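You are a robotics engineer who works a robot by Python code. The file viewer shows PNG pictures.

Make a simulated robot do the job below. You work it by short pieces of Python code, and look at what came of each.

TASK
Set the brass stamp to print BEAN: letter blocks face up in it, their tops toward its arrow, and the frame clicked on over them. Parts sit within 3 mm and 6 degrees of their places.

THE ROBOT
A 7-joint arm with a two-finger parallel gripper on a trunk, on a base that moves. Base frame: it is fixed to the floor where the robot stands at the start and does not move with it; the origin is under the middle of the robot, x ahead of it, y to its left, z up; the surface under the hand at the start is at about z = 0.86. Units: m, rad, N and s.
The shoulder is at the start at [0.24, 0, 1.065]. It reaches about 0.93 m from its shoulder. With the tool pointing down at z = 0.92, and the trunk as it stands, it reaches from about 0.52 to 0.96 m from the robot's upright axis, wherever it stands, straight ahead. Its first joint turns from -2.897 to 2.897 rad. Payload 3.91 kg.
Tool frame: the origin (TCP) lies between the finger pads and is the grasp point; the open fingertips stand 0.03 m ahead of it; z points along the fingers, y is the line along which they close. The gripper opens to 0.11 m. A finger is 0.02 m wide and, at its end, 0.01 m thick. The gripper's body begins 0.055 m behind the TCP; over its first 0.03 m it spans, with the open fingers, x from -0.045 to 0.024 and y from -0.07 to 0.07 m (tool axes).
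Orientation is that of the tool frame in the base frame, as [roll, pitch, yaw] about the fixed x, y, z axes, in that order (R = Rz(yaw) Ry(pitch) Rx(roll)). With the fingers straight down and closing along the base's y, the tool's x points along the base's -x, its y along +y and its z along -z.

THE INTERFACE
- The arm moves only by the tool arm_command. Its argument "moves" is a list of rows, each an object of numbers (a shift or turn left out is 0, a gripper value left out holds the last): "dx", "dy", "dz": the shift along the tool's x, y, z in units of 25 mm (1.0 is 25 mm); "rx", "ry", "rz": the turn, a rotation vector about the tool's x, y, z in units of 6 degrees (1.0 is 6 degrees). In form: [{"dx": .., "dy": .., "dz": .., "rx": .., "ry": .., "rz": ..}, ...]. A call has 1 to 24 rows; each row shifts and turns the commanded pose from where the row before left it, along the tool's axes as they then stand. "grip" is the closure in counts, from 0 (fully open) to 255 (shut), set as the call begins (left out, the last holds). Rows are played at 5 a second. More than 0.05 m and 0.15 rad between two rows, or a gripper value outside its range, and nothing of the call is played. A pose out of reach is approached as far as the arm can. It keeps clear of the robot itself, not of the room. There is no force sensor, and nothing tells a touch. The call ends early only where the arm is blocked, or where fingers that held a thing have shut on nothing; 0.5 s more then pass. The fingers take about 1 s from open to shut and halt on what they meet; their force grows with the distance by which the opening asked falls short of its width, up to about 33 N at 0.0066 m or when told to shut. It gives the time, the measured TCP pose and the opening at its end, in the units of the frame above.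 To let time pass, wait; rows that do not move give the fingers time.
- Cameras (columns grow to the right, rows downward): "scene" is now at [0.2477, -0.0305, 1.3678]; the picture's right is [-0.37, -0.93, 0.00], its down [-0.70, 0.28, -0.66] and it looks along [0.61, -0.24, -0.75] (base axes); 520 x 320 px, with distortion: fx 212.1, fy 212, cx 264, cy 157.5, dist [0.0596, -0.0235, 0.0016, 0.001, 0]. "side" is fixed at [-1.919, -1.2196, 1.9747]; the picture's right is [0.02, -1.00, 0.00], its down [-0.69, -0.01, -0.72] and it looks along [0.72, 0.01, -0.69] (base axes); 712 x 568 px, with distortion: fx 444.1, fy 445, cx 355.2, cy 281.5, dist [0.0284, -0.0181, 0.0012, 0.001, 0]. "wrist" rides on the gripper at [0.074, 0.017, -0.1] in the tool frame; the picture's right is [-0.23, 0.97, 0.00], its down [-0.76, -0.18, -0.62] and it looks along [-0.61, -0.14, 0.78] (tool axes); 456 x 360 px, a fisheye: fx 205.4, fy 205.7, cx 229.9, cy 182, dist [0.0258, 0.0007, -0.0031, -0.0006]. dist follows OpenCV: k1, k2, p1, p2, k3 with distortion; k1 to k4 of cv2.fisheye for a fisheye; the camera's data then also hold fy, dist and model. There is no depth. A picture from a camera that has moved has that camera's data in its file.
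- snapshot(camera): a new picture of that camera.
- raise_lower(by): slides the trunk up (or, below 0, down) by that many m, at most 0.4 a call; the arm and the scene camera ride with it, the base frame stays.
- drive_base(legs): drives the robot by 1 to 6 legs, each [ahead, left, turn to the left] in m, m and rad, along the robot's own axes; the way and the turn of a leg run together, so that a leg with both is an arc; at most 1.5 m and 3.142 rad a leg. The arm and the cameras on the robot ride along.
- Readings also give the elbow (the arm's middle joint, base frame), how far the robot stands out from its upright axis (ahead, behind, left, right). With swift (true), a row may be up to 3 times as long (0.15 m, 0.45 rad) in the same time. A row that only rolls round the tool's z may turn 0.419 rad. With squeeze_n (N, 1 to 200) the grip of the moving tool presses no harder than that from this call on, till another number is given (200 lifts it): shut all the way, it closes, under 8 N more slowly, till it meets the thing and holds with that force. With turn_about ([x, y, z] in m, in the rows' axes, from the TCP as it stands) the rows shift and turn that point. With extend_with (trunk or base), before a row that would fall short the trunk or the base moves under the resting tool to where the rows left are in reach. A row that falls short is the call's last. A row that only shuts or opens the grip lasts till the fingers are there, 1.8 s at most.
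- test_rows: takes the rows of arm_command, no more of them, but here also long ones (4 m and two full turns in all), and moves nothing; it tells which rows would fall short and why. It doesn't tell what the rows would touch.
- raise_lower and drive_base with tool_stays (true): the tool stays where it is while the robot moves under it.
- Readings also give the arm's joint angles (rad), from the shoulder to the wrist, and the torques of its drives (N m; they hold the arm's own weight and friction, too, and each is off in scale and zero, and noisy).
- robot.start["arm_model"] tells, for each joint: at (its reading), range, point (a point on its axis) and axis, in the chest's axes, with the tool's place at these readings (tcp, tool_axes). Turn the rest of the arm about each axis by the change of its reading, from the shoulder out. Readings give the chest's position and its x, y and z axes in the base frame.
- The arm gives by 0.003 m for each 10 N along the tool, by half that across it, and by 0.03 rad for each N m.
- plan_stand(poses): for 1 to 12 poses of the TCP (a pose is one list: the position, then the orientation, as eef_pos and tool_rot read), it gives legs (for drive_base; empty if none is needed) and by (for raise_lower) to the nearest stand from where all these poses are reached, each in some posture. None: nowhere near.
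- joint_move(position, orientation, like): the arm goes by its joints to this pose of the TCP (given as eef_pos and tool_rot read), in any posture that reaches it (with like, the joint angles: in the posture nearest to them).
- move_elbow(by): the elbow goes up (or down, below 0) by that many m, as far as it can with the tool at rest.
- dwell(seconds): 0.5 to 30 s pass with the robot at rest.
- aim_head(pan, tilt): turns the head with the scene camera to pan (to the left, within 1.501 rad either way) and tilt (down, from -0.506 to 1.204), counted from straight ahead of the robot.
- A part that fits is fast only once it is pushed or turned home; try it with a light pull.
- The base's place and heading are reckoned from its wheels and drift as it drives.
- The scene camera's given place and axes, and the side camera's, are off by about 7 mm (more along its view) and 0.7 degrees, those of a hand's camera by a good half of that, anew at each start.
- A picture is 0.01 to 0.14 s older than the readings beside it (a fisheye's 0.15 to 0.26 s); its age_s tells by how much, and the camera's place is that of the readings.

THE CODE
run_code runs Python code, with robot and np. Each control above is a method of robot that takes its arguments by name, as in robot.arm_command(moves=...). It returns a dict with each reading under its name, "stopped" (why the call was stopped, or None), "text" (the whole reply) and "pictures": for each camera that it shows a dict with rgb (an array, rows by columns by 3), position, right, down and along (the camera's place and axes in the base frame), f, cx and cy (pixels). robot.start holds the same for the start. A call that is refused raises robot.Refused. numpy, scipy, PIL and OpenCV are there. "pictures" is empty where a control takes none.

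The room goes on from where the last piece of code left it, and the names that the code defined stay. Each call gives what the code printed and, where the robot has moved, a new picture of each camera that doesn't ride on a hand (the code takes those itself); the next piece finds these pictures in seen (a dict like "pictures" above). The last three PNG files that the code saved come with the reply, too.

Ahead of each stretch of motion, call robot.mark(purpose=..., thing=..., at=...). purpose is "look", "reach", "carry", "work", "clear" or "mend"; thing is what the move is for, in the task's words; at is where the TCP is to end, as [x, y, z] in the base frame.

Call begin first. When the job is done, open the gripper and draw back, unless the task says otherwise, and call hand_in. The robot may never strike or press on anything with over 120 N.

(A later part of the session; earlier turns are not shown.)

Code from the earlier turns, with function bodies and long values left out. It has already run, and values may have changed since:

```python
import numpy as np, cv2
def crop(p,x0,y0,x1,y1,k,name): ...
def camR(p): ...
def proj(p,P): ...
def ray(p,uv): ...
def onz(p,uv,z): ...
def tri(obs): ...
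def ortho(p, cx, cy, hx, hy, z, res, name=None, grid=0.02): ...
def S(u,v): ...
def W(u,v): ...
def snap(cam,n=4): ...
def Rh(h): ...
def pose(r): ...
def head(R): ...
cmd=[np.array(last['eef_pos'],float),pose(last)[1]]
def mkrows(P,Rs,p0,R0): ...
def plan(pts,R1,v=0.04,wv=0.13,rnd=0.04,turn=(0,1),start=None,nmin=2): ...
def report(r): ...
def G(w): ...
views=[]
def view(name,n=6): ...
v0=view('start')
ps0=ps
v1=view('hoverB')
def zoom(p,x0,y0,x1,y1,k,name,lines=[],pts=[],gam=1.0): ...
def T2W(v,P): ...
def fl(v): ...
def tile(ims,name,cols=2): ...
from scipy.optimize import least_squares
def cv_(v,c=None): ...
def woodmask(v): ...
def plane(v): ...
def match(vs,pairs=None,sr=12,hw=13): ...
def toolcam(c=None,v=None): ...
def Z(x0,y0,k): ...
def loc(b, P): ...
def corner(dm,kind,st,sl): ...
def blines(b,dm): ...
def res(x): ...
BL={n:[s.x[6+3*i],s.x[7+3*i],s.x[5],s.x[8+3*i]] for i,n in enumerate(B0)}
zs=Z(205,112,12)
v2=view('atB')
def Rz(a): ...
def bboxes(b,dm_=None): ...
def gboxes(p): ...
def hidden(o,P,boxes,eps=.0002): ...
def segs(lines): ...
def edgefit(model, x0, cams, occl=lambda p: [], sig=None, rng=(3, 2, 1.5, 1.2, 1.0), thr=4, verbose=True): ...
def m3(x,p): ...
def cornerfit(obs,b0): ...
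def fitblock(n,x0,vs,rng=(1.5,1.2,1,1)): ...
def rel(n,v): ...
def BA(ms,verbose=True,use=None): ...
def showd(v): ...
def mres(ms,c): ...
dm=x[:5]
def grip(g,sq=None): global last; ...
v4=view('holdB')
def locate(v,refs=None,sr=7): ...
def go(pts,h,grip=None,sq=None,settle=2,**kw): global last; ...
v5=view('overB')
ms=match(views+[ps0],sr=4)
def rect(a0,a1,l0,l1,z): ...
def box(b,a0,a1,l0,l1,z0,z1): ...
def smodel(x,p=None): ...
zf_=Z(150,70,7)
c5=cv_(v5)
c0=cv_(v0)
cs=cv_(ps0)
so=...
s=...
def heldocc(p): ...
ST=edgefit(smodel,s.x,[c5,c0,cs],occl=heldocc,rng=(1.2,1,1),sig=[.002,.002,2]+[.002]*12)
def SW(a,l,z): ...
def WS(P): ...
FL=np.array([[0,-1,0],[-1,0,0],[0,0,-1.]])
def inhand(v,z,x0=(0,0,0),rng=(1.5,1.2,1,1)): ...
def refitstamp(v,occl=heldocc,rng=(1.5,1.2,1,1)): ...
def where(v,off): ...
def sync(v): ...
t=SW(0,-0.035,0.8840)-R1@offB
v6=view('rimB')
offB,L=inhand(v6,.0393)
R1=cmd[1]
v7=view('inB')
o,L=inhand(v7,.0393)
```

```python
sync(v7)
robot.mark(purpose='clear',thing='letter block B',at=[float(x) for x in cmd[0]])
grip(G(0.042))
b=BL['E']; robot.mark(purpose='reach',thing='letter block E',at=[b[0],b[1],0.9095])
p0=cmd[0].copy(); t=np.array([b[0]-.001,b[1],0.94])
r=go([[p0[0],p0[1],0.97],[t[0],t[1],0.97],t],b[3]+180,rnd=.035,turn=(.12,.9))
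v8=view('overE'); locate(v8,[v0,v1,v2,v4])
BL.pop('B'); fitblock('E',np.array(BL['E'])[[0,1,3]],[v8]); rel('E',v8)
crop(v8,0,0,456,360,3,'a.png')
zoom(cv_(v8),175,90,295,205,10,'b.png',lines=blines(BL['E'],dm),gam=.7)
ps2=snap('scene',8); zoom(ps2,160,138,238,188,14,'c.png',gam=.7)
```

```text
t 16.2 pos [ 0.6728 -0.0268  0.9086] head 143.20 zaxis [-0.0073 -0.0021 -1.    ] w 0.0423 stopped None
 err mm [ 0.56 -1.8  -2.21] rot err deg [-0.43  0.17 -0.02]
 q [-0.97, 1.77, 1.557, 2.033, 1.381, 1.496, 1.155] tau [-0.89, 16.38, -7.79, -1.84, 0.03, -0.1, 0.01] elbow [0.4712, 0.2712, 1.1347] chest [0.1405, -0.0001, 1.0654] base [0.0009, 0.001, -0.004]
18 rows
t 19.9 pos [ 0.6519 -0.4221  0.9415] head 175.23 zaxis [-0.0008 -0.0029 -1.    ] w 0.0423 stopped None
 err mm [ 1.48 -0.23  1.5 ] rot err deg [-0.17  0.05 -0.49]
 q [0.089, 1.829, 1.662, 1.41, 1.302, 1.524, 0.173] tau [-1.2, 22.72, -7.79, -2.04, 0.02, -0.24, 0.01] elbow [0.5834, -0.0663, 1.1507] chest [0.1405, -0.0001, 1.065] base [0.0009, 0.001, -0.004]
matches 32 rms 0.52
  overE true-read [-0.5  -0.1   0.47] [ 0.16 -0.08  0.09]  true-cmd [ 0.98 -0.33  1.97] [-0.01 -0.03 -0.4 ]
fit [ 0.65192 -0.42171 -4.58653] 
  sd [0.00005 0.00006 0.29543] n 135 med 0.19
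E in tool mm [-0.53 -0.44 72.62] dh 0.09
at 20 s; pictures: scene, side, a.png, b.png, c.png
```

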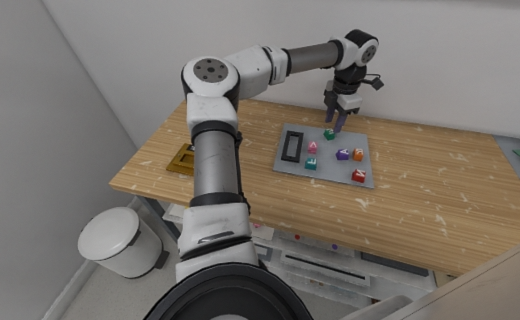

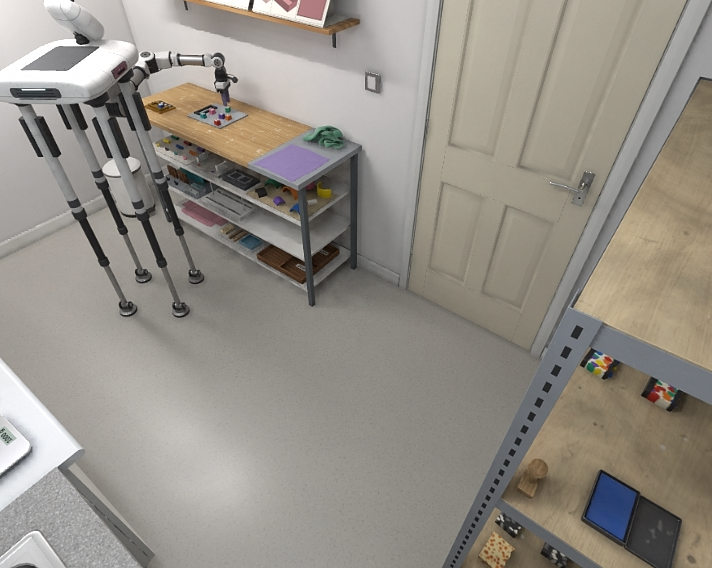

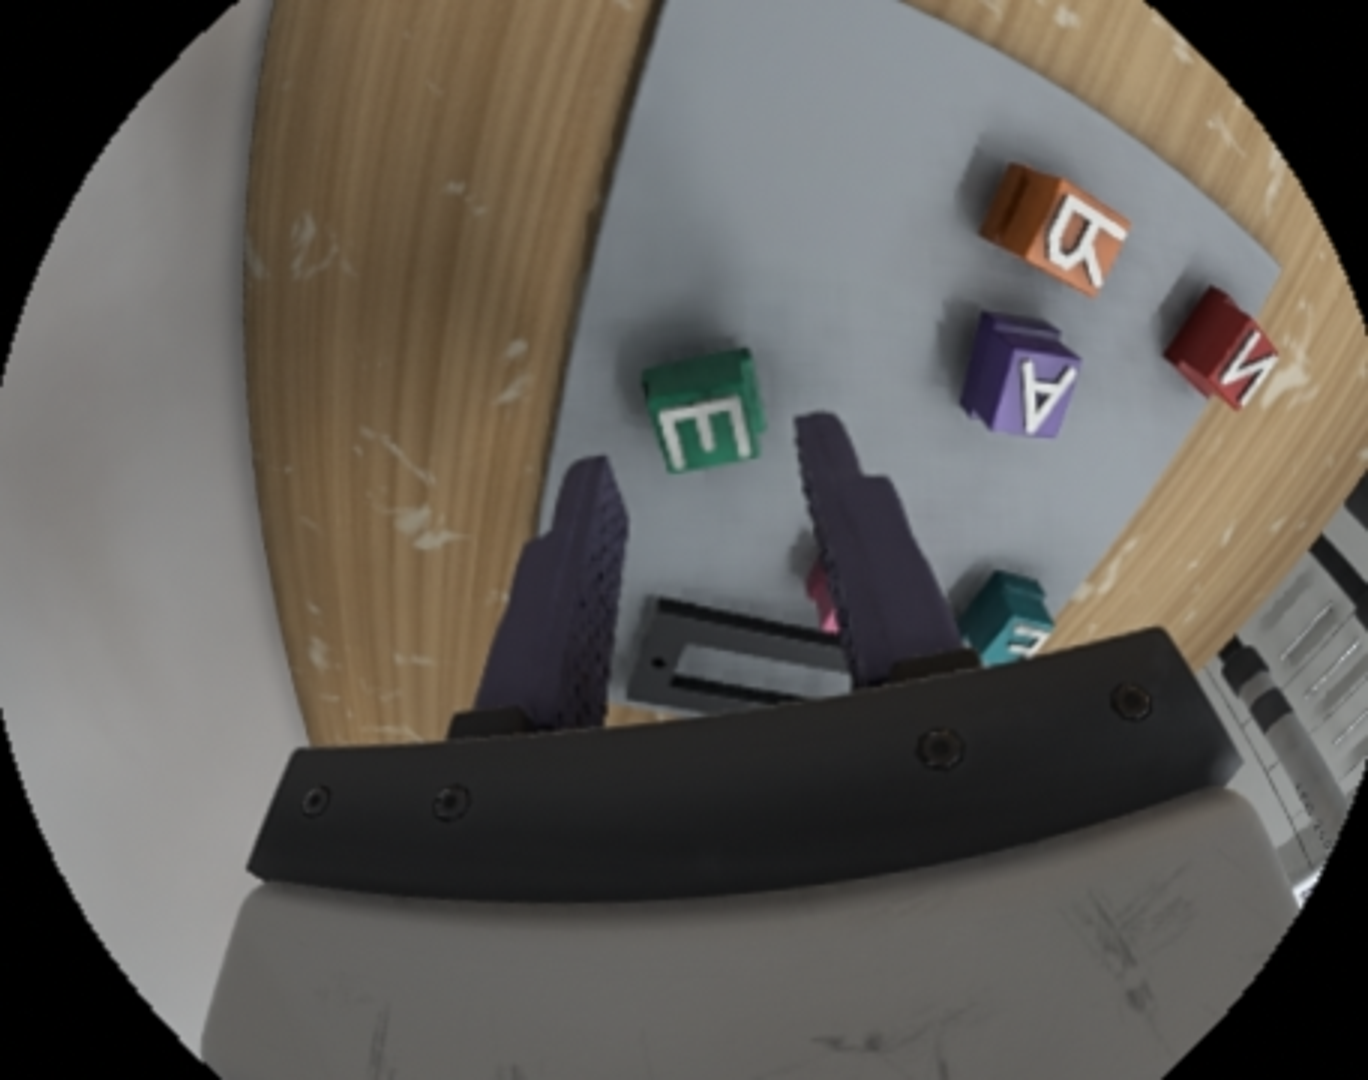

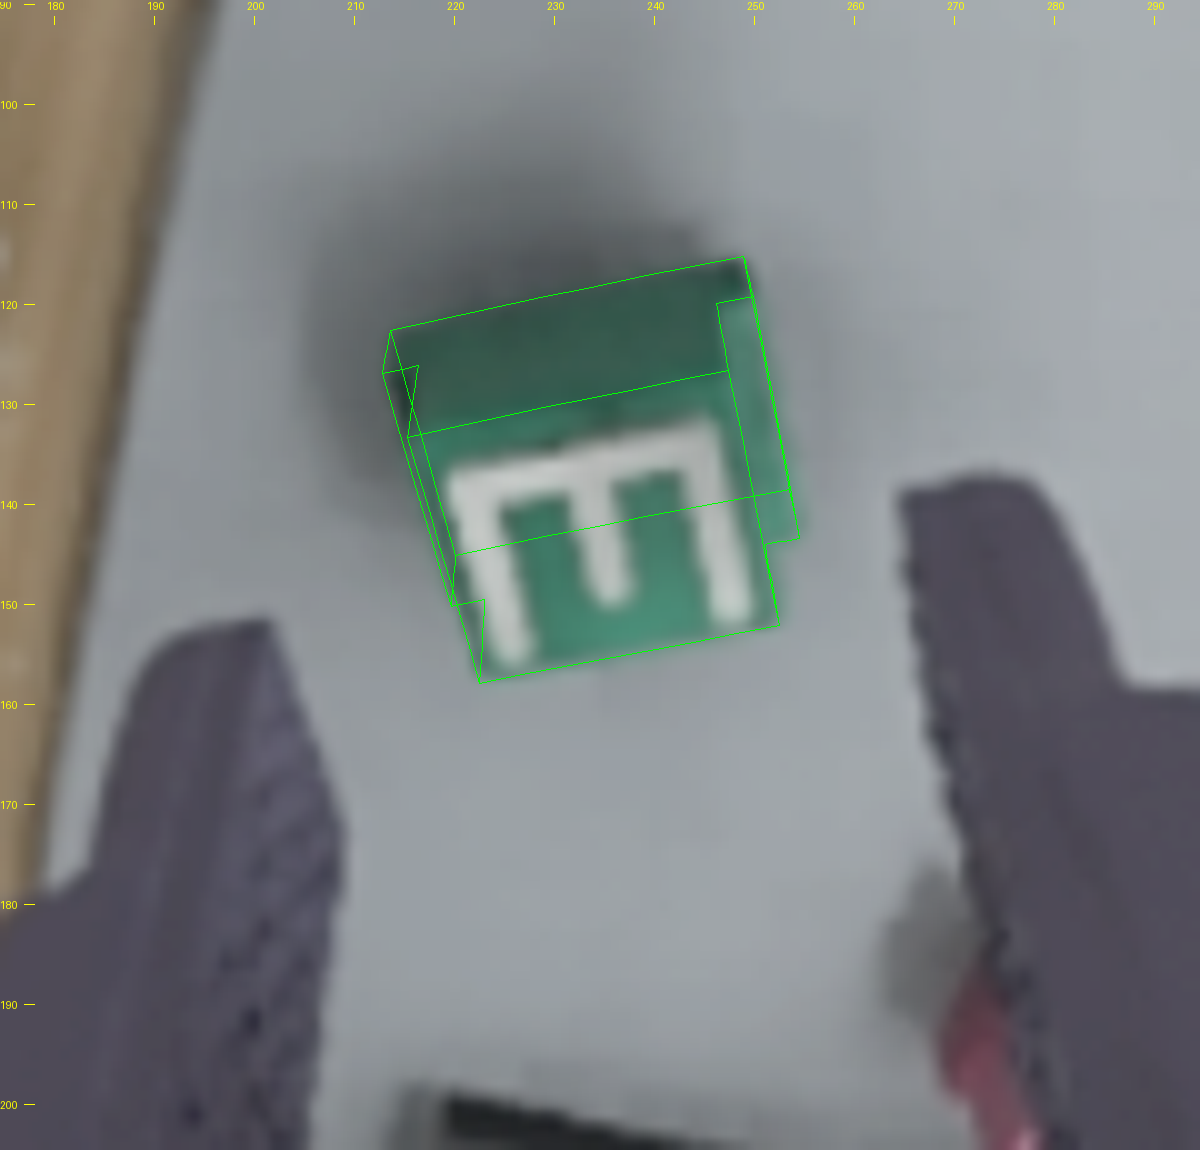

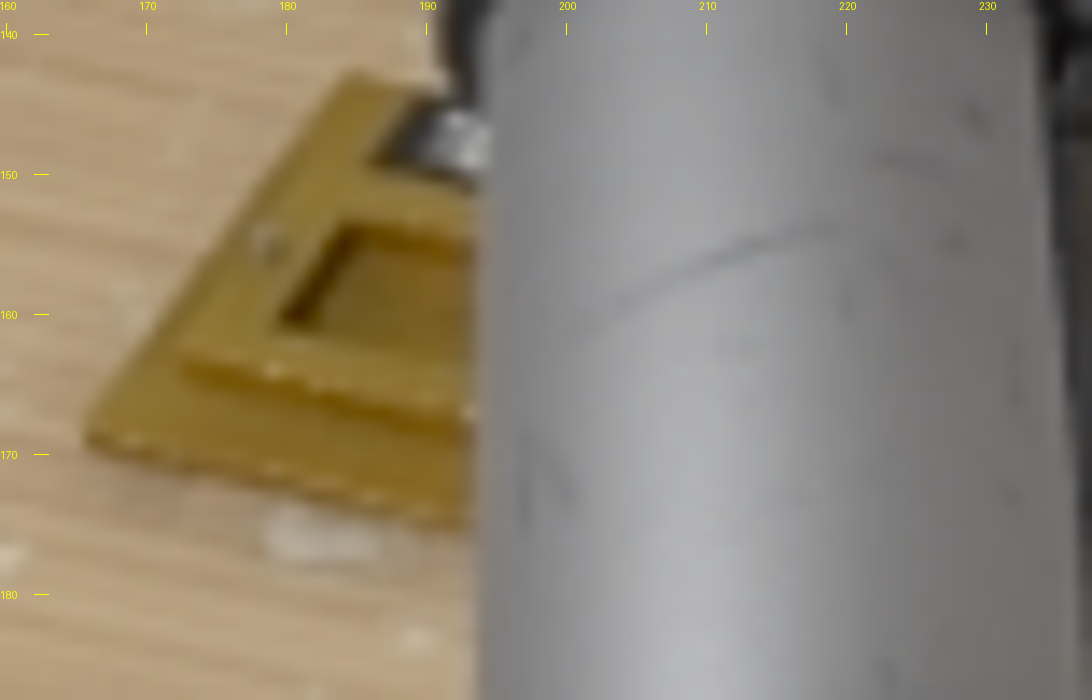

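```python
def down_and_grip(n,vh,refs,h=None,w=None):
    sync(vh); b=BL[n]; R1=Rh(b[3]+180); t=np.array(b[:3])+[0,0,.0400]
    go([t+[0,0,.016],t],R1,v=0.014,turn=(0,.5),settle=1)
    v=view('at'+n); locate(v,refs+[vh]); old=np.array(BL[n]); fitblock(n,old[[0,1,3]],[v]); rel(n,v)
    zoom(cv_(v),175,100,295,215,10,'a.png',lines=blines(BL[n],dm),gam=.7)
    u=proj(cv_(v),loc(BL[n],[0,-dm[0]/2,.012]))[0].round().astype(int); hsv=cv2.cvtColor(v['rgb'],cv2.COLOR_RGB2HSV)[u[1],u[0]]; print('side colour',hsv)
    p=cv_(v); o=(np.array(BL[n][:3])-p['tp'])@p['tR']
    ok=hsv[1]>90 and abs(o[0])<.0014 and abs(o[1])<.003 and .0385<o[2]<.0425
    if ok: grip(255,22)
    return v,o,ok
v9,offE,ok=down_and_grip('E',v8,[v1,v4]); print(ok)
```

```text
5 rows
t 21.1 pos [ 0.6502 -0.4206  0.9083] head 175.81 zaxis [ 0.0025 -0.0012 -1.    ] w 0.0423 stopped None
 err mm [-1.72  1.11 -1.05] rot err deg [-0.07 -0.14  0.39]
 q [0.086, 1.789, 1.696, 1.433, 1.339, 1.477, 0.152] tau [-1.09, 23.04, -8.02, -2.09, 0.04, -0.15, 0.0] elbow [0.5893, -0.0664, 1.1389] chest [0.1405, -0.0001, 1.065] base [0.0009, 0.001, -0.004]
matches 34 rms 0.33
  atE true-read [ 0.78 -0.3   1.72] [-0.01  0.07  0.01]  true-cmd [-0.95  0.81  0.67] [-0.08 -0.08  0.4 ]
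fit [ 0.65153 -0.42161 -3.70982] 
  sd [0.00005 0.00006 0.27655] n 137 med 0.22
E in tool mm [ 0.61 -0.54 40.67] dh 0.48
side colour [ 79 146  56]
t 22.3 pos [ 0.6502 -0.4206  0.9083] head 175.81 zaxis [ 0.0025 -0.0012 -1.    ] w 0.0252 stopped None
 err mm [-1.72  1.11 -1.05] rot err deg [-0.07 -0.14  0.39]
 q [0.086, 1.789, 1.696, 1.431, 1.339, 1.477, 0.152] tau [-0.45, 22.63, -7.73, -2.14, -0.02, -0.14, 0.01] elbow [0.5868, -0.0642, 1.139] chest [0.1405, -0.0001, 1.065] base [0.0009, 0.001, -0.004]
True
at 22 s; pictures: scene, side, a.png
```

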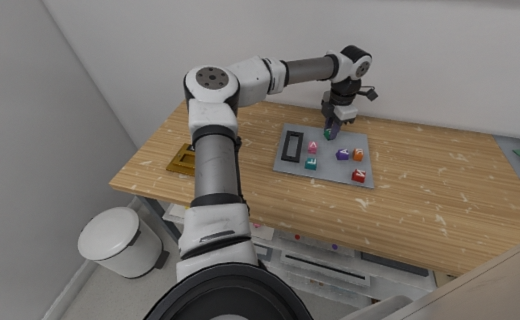

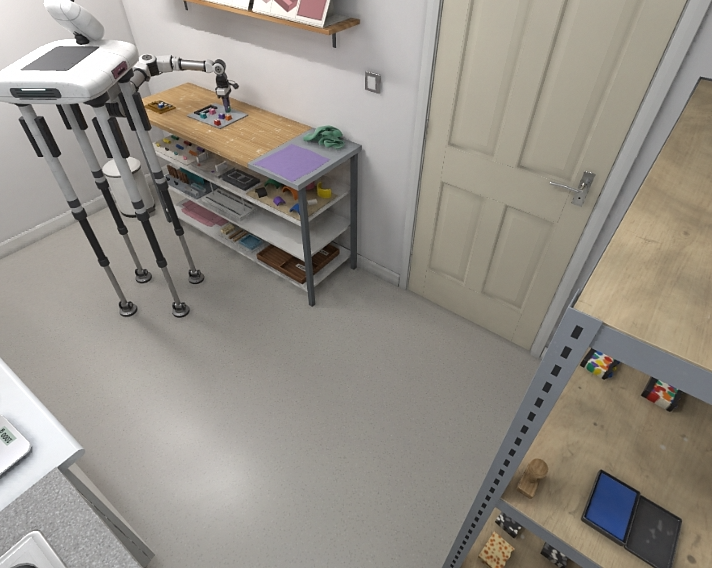

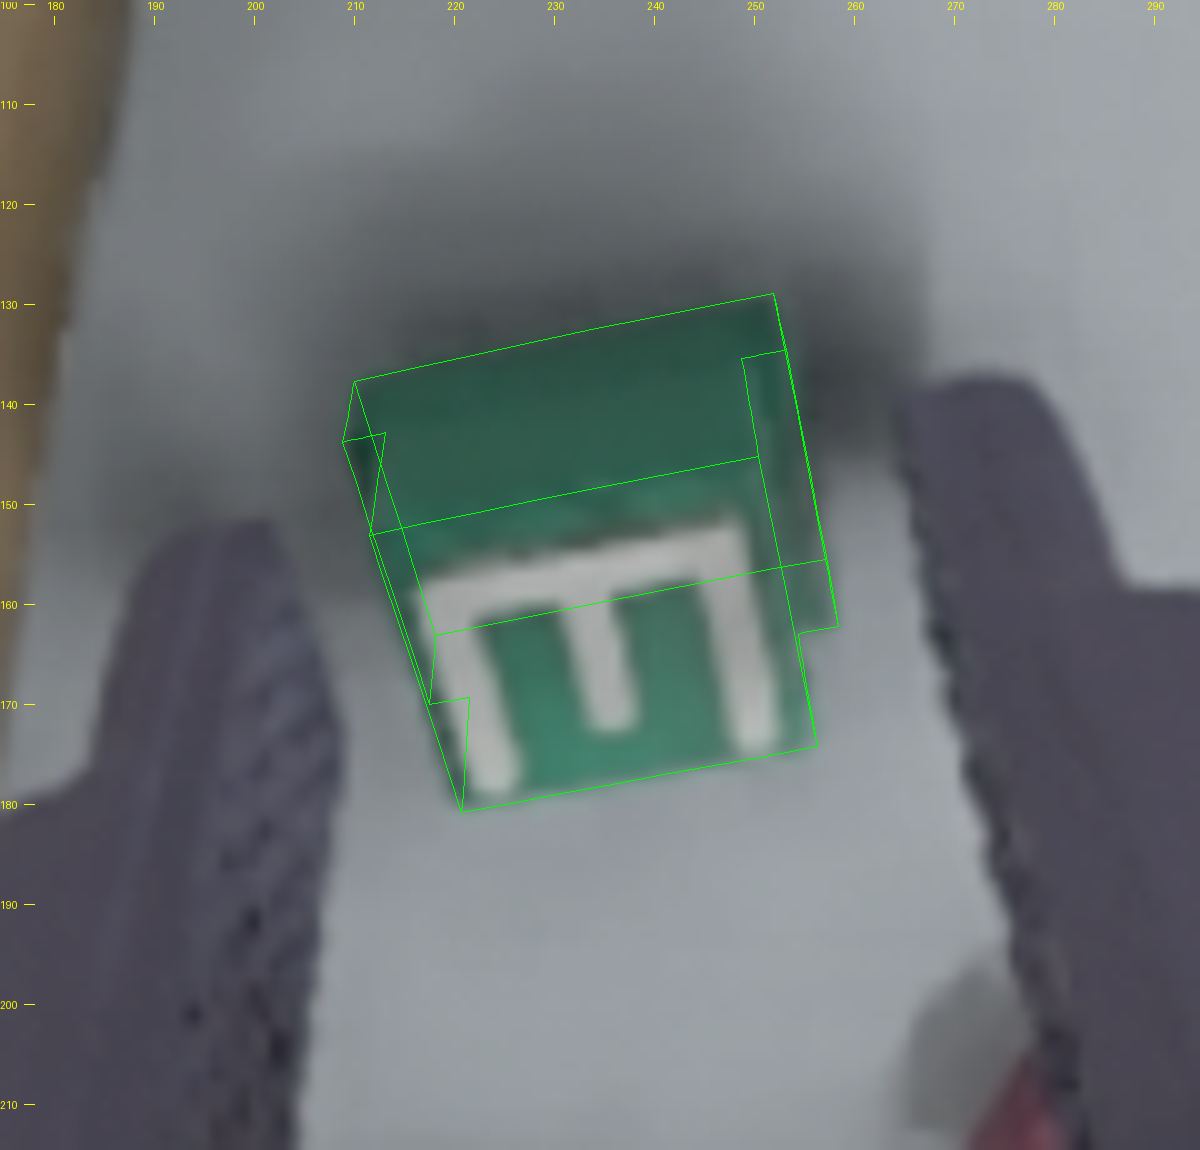

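```python
def carry(n,vat,off,l,z=0.905,lfin=0):
    sync(vat); R1=Rh(ST[2]+180); off=off*[1,0,1]; p0=cmd[0].copy(); t=SW(0,l,z)-R1@off
    robot.mark(purpose='carry',thing='letter block '+n,at=[float(x) for x in SW(0,lfin,.871)-R1@off])
    go([[p0[0],p0[1],0.98],[t[0],t[1],0.985],t],R1,rnd=.035,turn=(.13,.88)); BL.pop(n)
carry('E',v9,offE,-0.0100,lfin=-.0125)
v10=view('overSE'); locate(v10,[v5,v6,v7])
PL={'B':[*SW(.0004,-.0369,.871),ST[2]]}
def socc(p): return heldocc(p)+sum([bboxes(b) for b in PL.values()],[])
def fitplaced(n,v,rng=(1.5,1.2,1,1)):
    b=PL[n]; x=edgefit(lambda x,p:(blines([x[0],x[1],b[2],x[2]],dm),bboxes([x[0],x[1],b[2],x[2]])),np.array(b)[[0,1,3]],[cv_(v)],occl=lambda p:heldocc(p)+smodel(ST)[1]+sum([bboxes(c) for k,c in PL.items() if k!=n],[]),rng=rng,verbose=False)
    PL[n]=[x[0],x[1],b[2],x[2]]; print(n,'placed (a,l)',np.round(WS(PL[n][:3])[:2]*1e3,2),'dh %.2f'%(x[2]-ST[2]))
refitstamp(v10,socc); fitplaced('B',v10); offE,L=inhand(v10,offE[2],(offE[0],0,0)); where(v10,offE)
zoom(cv_(v10),175,80,295,200,10,'a.png',lines=smodel(ST)[0][:1]+L+blines(PL['B'],dm),gam=.7)
zoom(cv_(v10),185,80,275,160,14,'b.png',gam=.7)
```

```text
19 rows
t 26.2 pos [ 0.6902 -0.0027  0.9414] head 142.98 zaxis [ 0.0041 -0.0056 -1.    ] w 0.0252 stopped None
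 err mm [ 2.07 -0.02 -4.27] rot err deg [-0.32 -0.23 -0.23]
 q [-0.998, 1.735, 1.461, 1.97, 1.375, 1.602, 1.232] tau [-0.74, 16.95, -7.98, -1.98, -0.11, -0.09, -0.02] elbow [0.4586, 0.2783, 1.1284] chest [0.1405, -0.0001, 1.065] base [0.0009, 0.001, -0.004]
matches 75 rms 0.20
  overSE true-read [-1.44  0.51  0.74] [0.03 0.09 0.06]  true-cmd [ 0.63  0.49 -3.53] [-0.29 -0.14 -0.17]
stamp shift (a,l) mm [-0.05 -0.04] deg -0.12
B placed (a,l) [  0.32 -36.73] dh 0.72
in hand mm [-0.83  0.35] deg -0.18
part in stamp (a,l,z) mm [  0.12  -7.85 901.47] dh -0.05 tilt [ 0.29 -0.15]
at 26 s; pictures: scene, side, a.png, b.png
```

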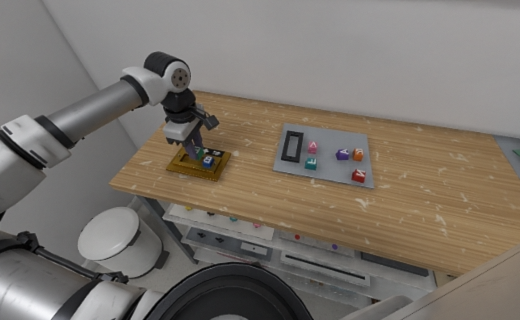

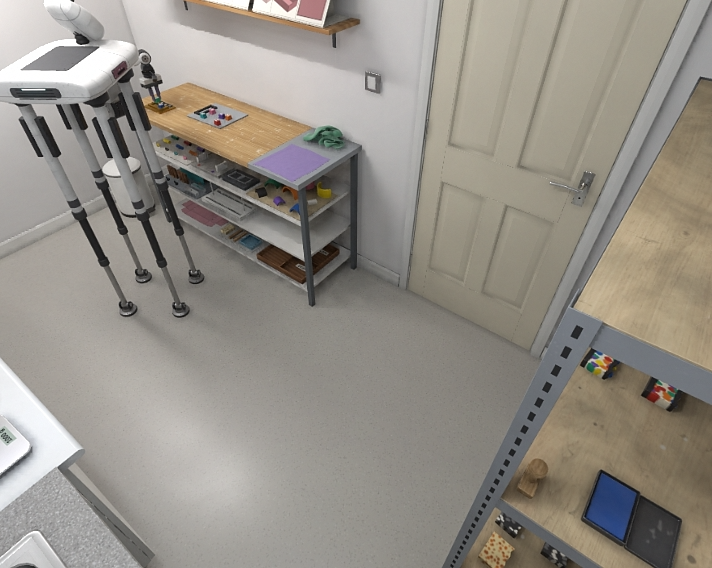

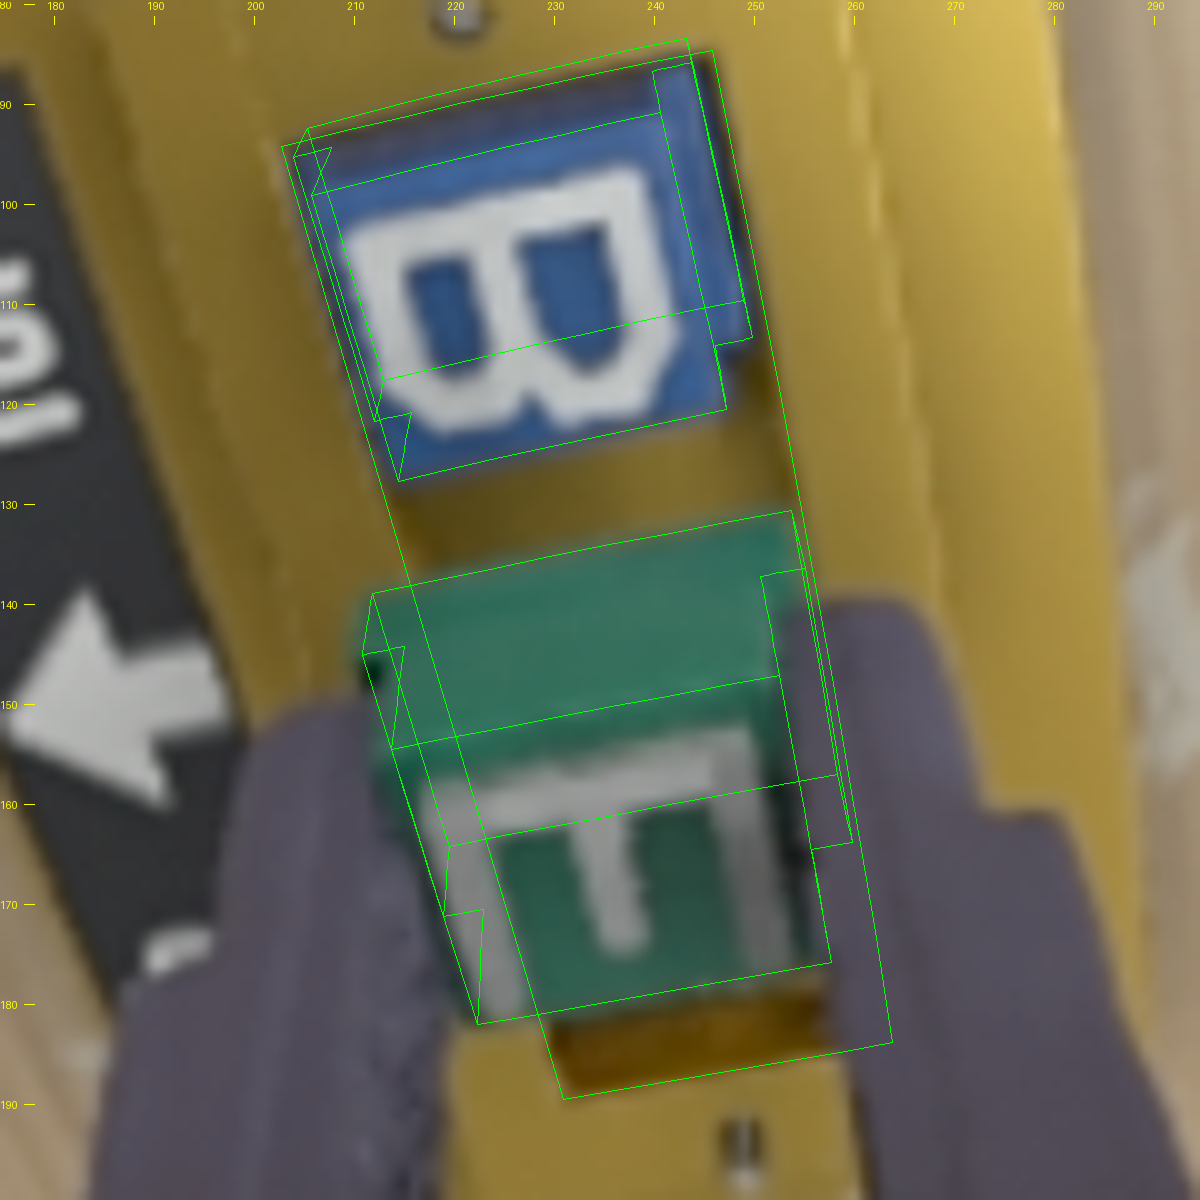

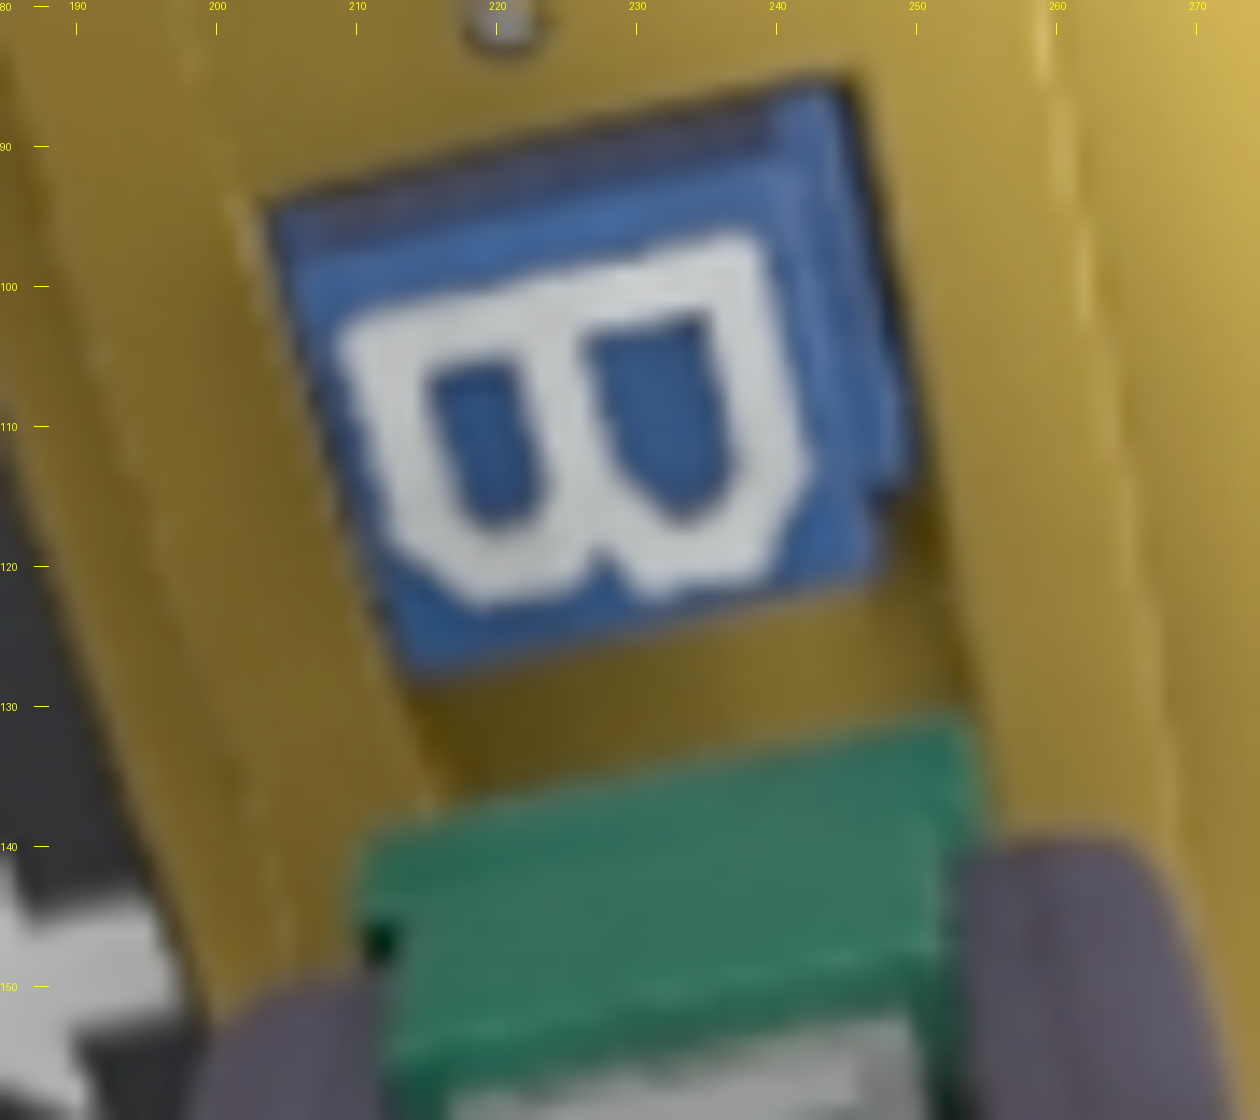

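```python
offE,L=inhand(v10,.0396,(0,0,0)); offE[1]=0; where(v10,offE)
sync(v10); R1=cmd[1]
r=go([SW(0,-0.0098,0.8845)-R1@offE],R1,v=0.007)
v11=view('rimE'); locate(v11,[v6,v7,v10]); refitstamp(v11,socc); fitplaced('B',v11); o,L=inhand(v11,.0396); where(v11,offE)
zoom(cv_(v11),175,80,295,200,10,'a.png',lines=smodel(ST)[0][:1]+L+blines(PL['B'],dm),gam=.7)
zoom(cv_(v11),185,85,275,165,14,'b.png',gam=.7)
```

```text
in hand mm [-0.36  0.45] deg 0.32
part in stamp (a,l,z) mm [  0.47  -8.32 902.54] dh -0.05 tilt [ 0.29 -0.15]
6 rows
t 27.5 pos [ 0.6892 -0.0039  0.9243] head 143.09 zaxis [ 0.0021 -0.0066 -1.    ] w 0.0252 stopped None
 err mm [ 1.71 -0.81  0.2 ] rot err deg [-0.09  0.02  0.05]
 q [-0.998, 1.714, 1.494, 1.986, 1.407, 1.578, 1.222] tau [-0.65, 16.85, -7.59, -1.39, 0.02, -0.2, 0.08] elbow [0.4633, 0.2815, 1.1175] chest [0.1405, -0.0001, 1.065] base [0.0009, 0.001, -0.004]
matches 75 rms 0.22
  rimE true-read [-1.85 -0.07 -0.48] [ 0.1  -0.    0.02]  true-cmd [-0.15 -0.88 -0.28] [0.02 0.02 0.06]
stamp shift (a,l) mm [ 0.02 -0.03] deg 0.01
B placed (a,l) [  0.21 -36.97] dh 0.79
in hand mm [ 0.02 -0.31] deg -2.40
part in stamp (a,l,z) mm [  0.37 -10.57 884.22] dh 0.01 tilt [ 0.26 -0.15]
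at 28 s; pictures: scene, side, a.png, b.png
```

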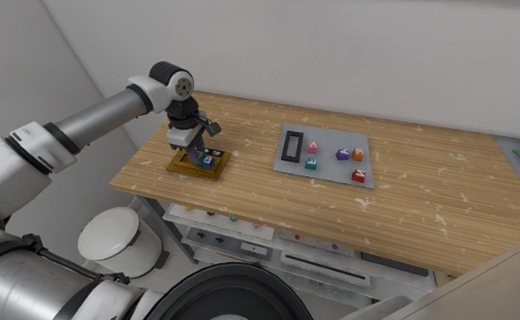

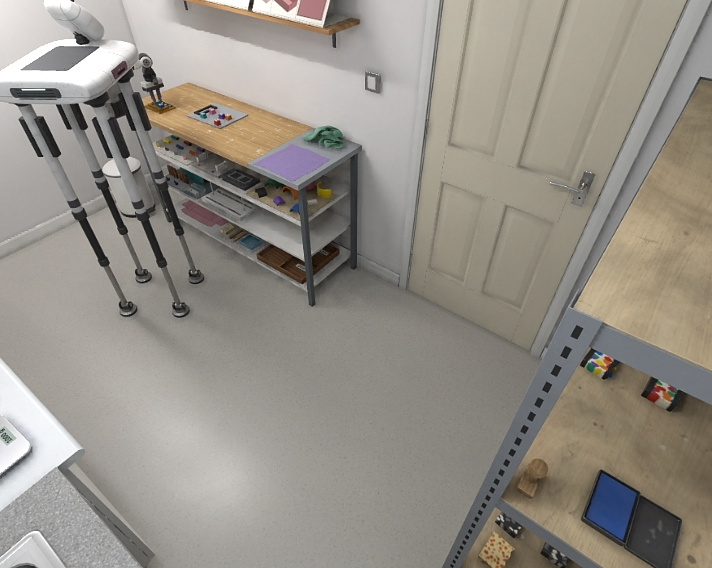

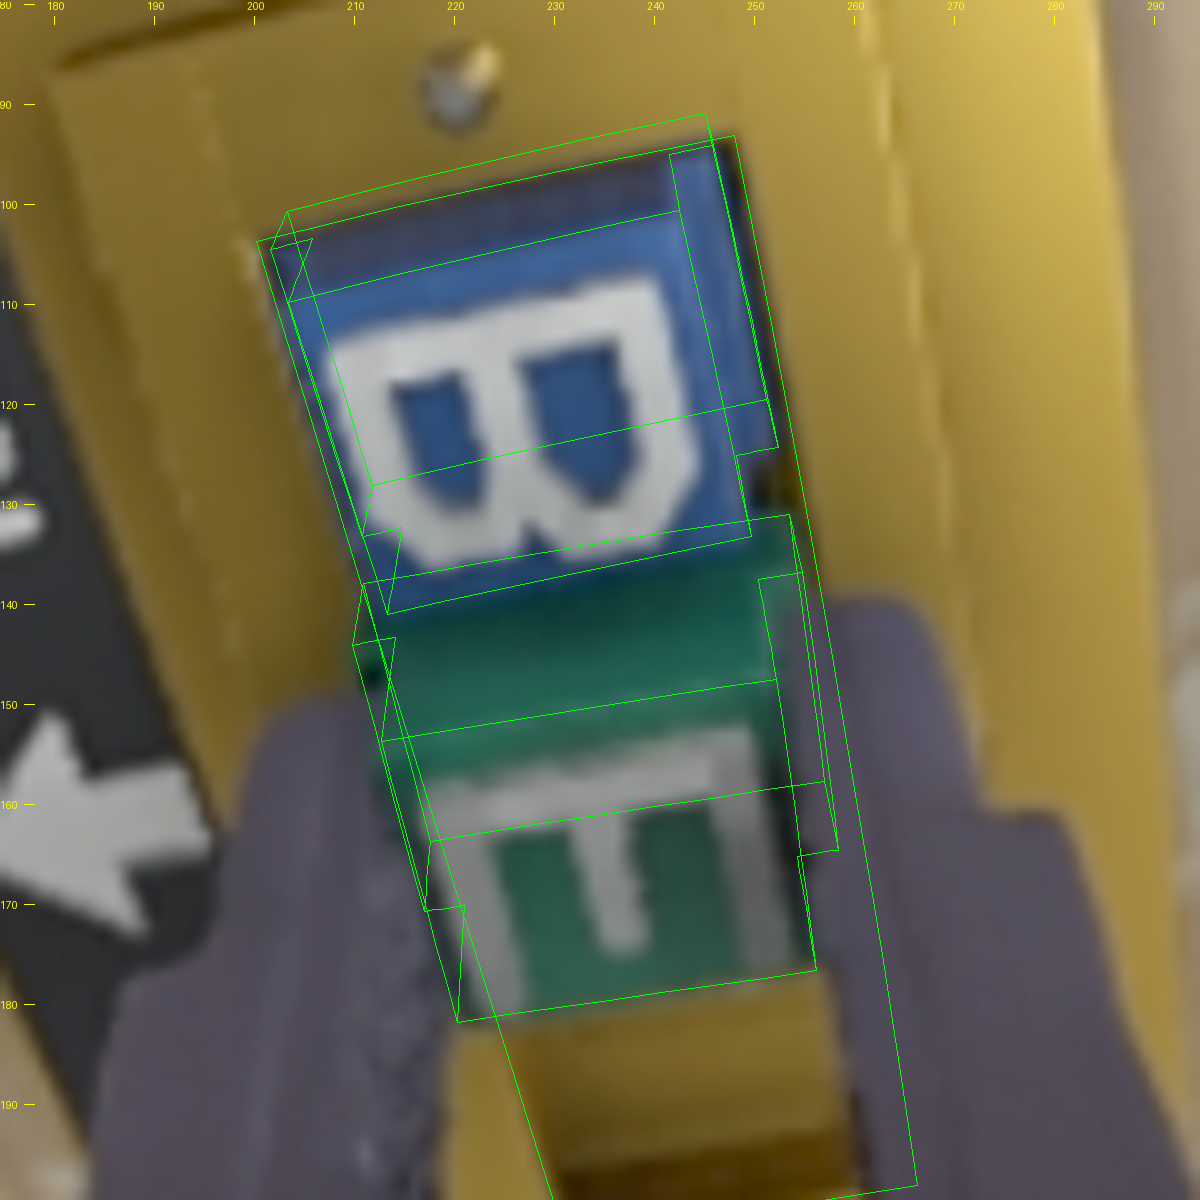

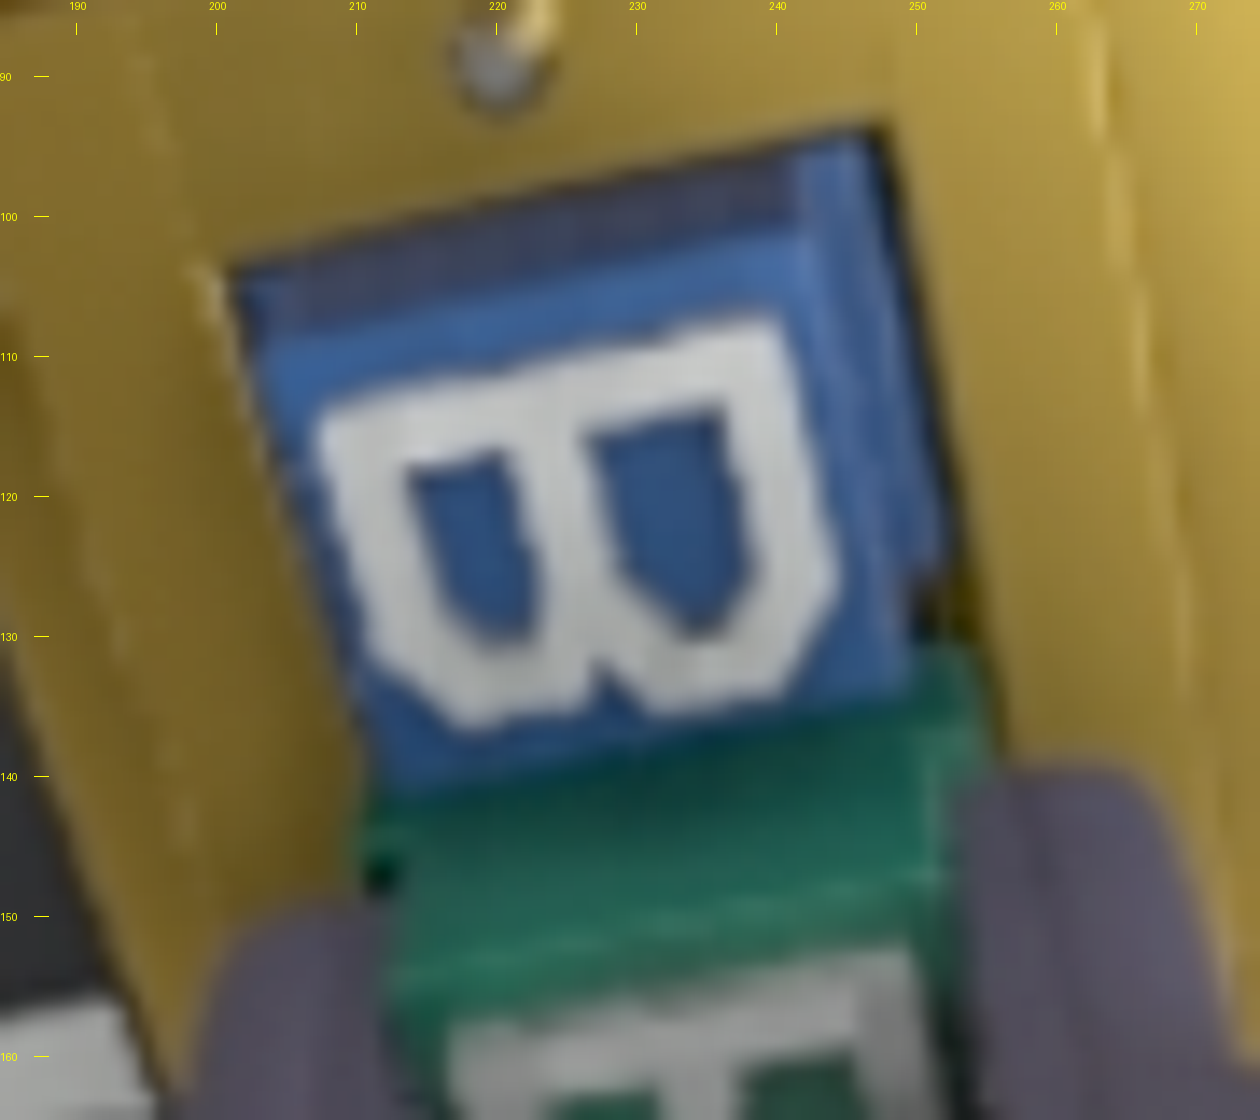

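```python
sync(v11); R1=cmd[1]
r=go([SW(0.0,-0.0108,0.8785)-R1@offE,SW(0,-0.0133,0.8714)-R1@offE],R1,v=0.005,rnd=.003)
v12=view('inE'); locate(v12,[v7,v10,v11]); refitstamp(v12,socc); fitplaced('B',v12); o,L=inhand(v12,.0396); where(v12,offE)
zoom(cv_(v12),175,80,295,200,10,'a.png',lines=smodel(ST)[0][:1]+L+blines(PL['B'],dm),gam=.7)
zoom(cv_(v12),185,90,275,190,12,'b.png',gam=.7)
```

```text
6 rows
t 28.8 pos [ 0.6871 -0.0044  0.9121] head 143.09 zaxis [ 0.0063 -0.001  -1.    ] w 0.0252 stopped None
 err mm [1.69 1.53 1.1 ] rot err deg [ 0.22 -0.24 -0.02]
 q [-0.997, 1.702, 1.515, 2.0, 1.433, 1.562, 1.208] tau [0.09, 16.86, -7.97, -0.67, -0.98, -0.45, 0.01] elbow [0.4644, 0.2792, 1.1146] chest [0.1406, 0.0001, 1.065] base [0.0009, 0.001, -0.004]
matches 75 rms 0.26
  inE true-read [-1.17 -1.12 -0.41] [-0.04  0.02  0.1 ]  true-cmd [0.52 0.41 0.69] [ 0.18 -0.22  0.08]
stamp shift (a,l) mm [ 0.05 -0.02] deg 0.02
B placed (a,l) [  0.11 -37.22] dh 0.77
in hand mm [0.01 0.18] deg -0.72
part in stamp (a,l,z) mm [  0.17 -12.44 872.09] dh 0.07 tilt [0.33 0.13]
at 29 s; pictures: scene, side, a.png, b.png
```

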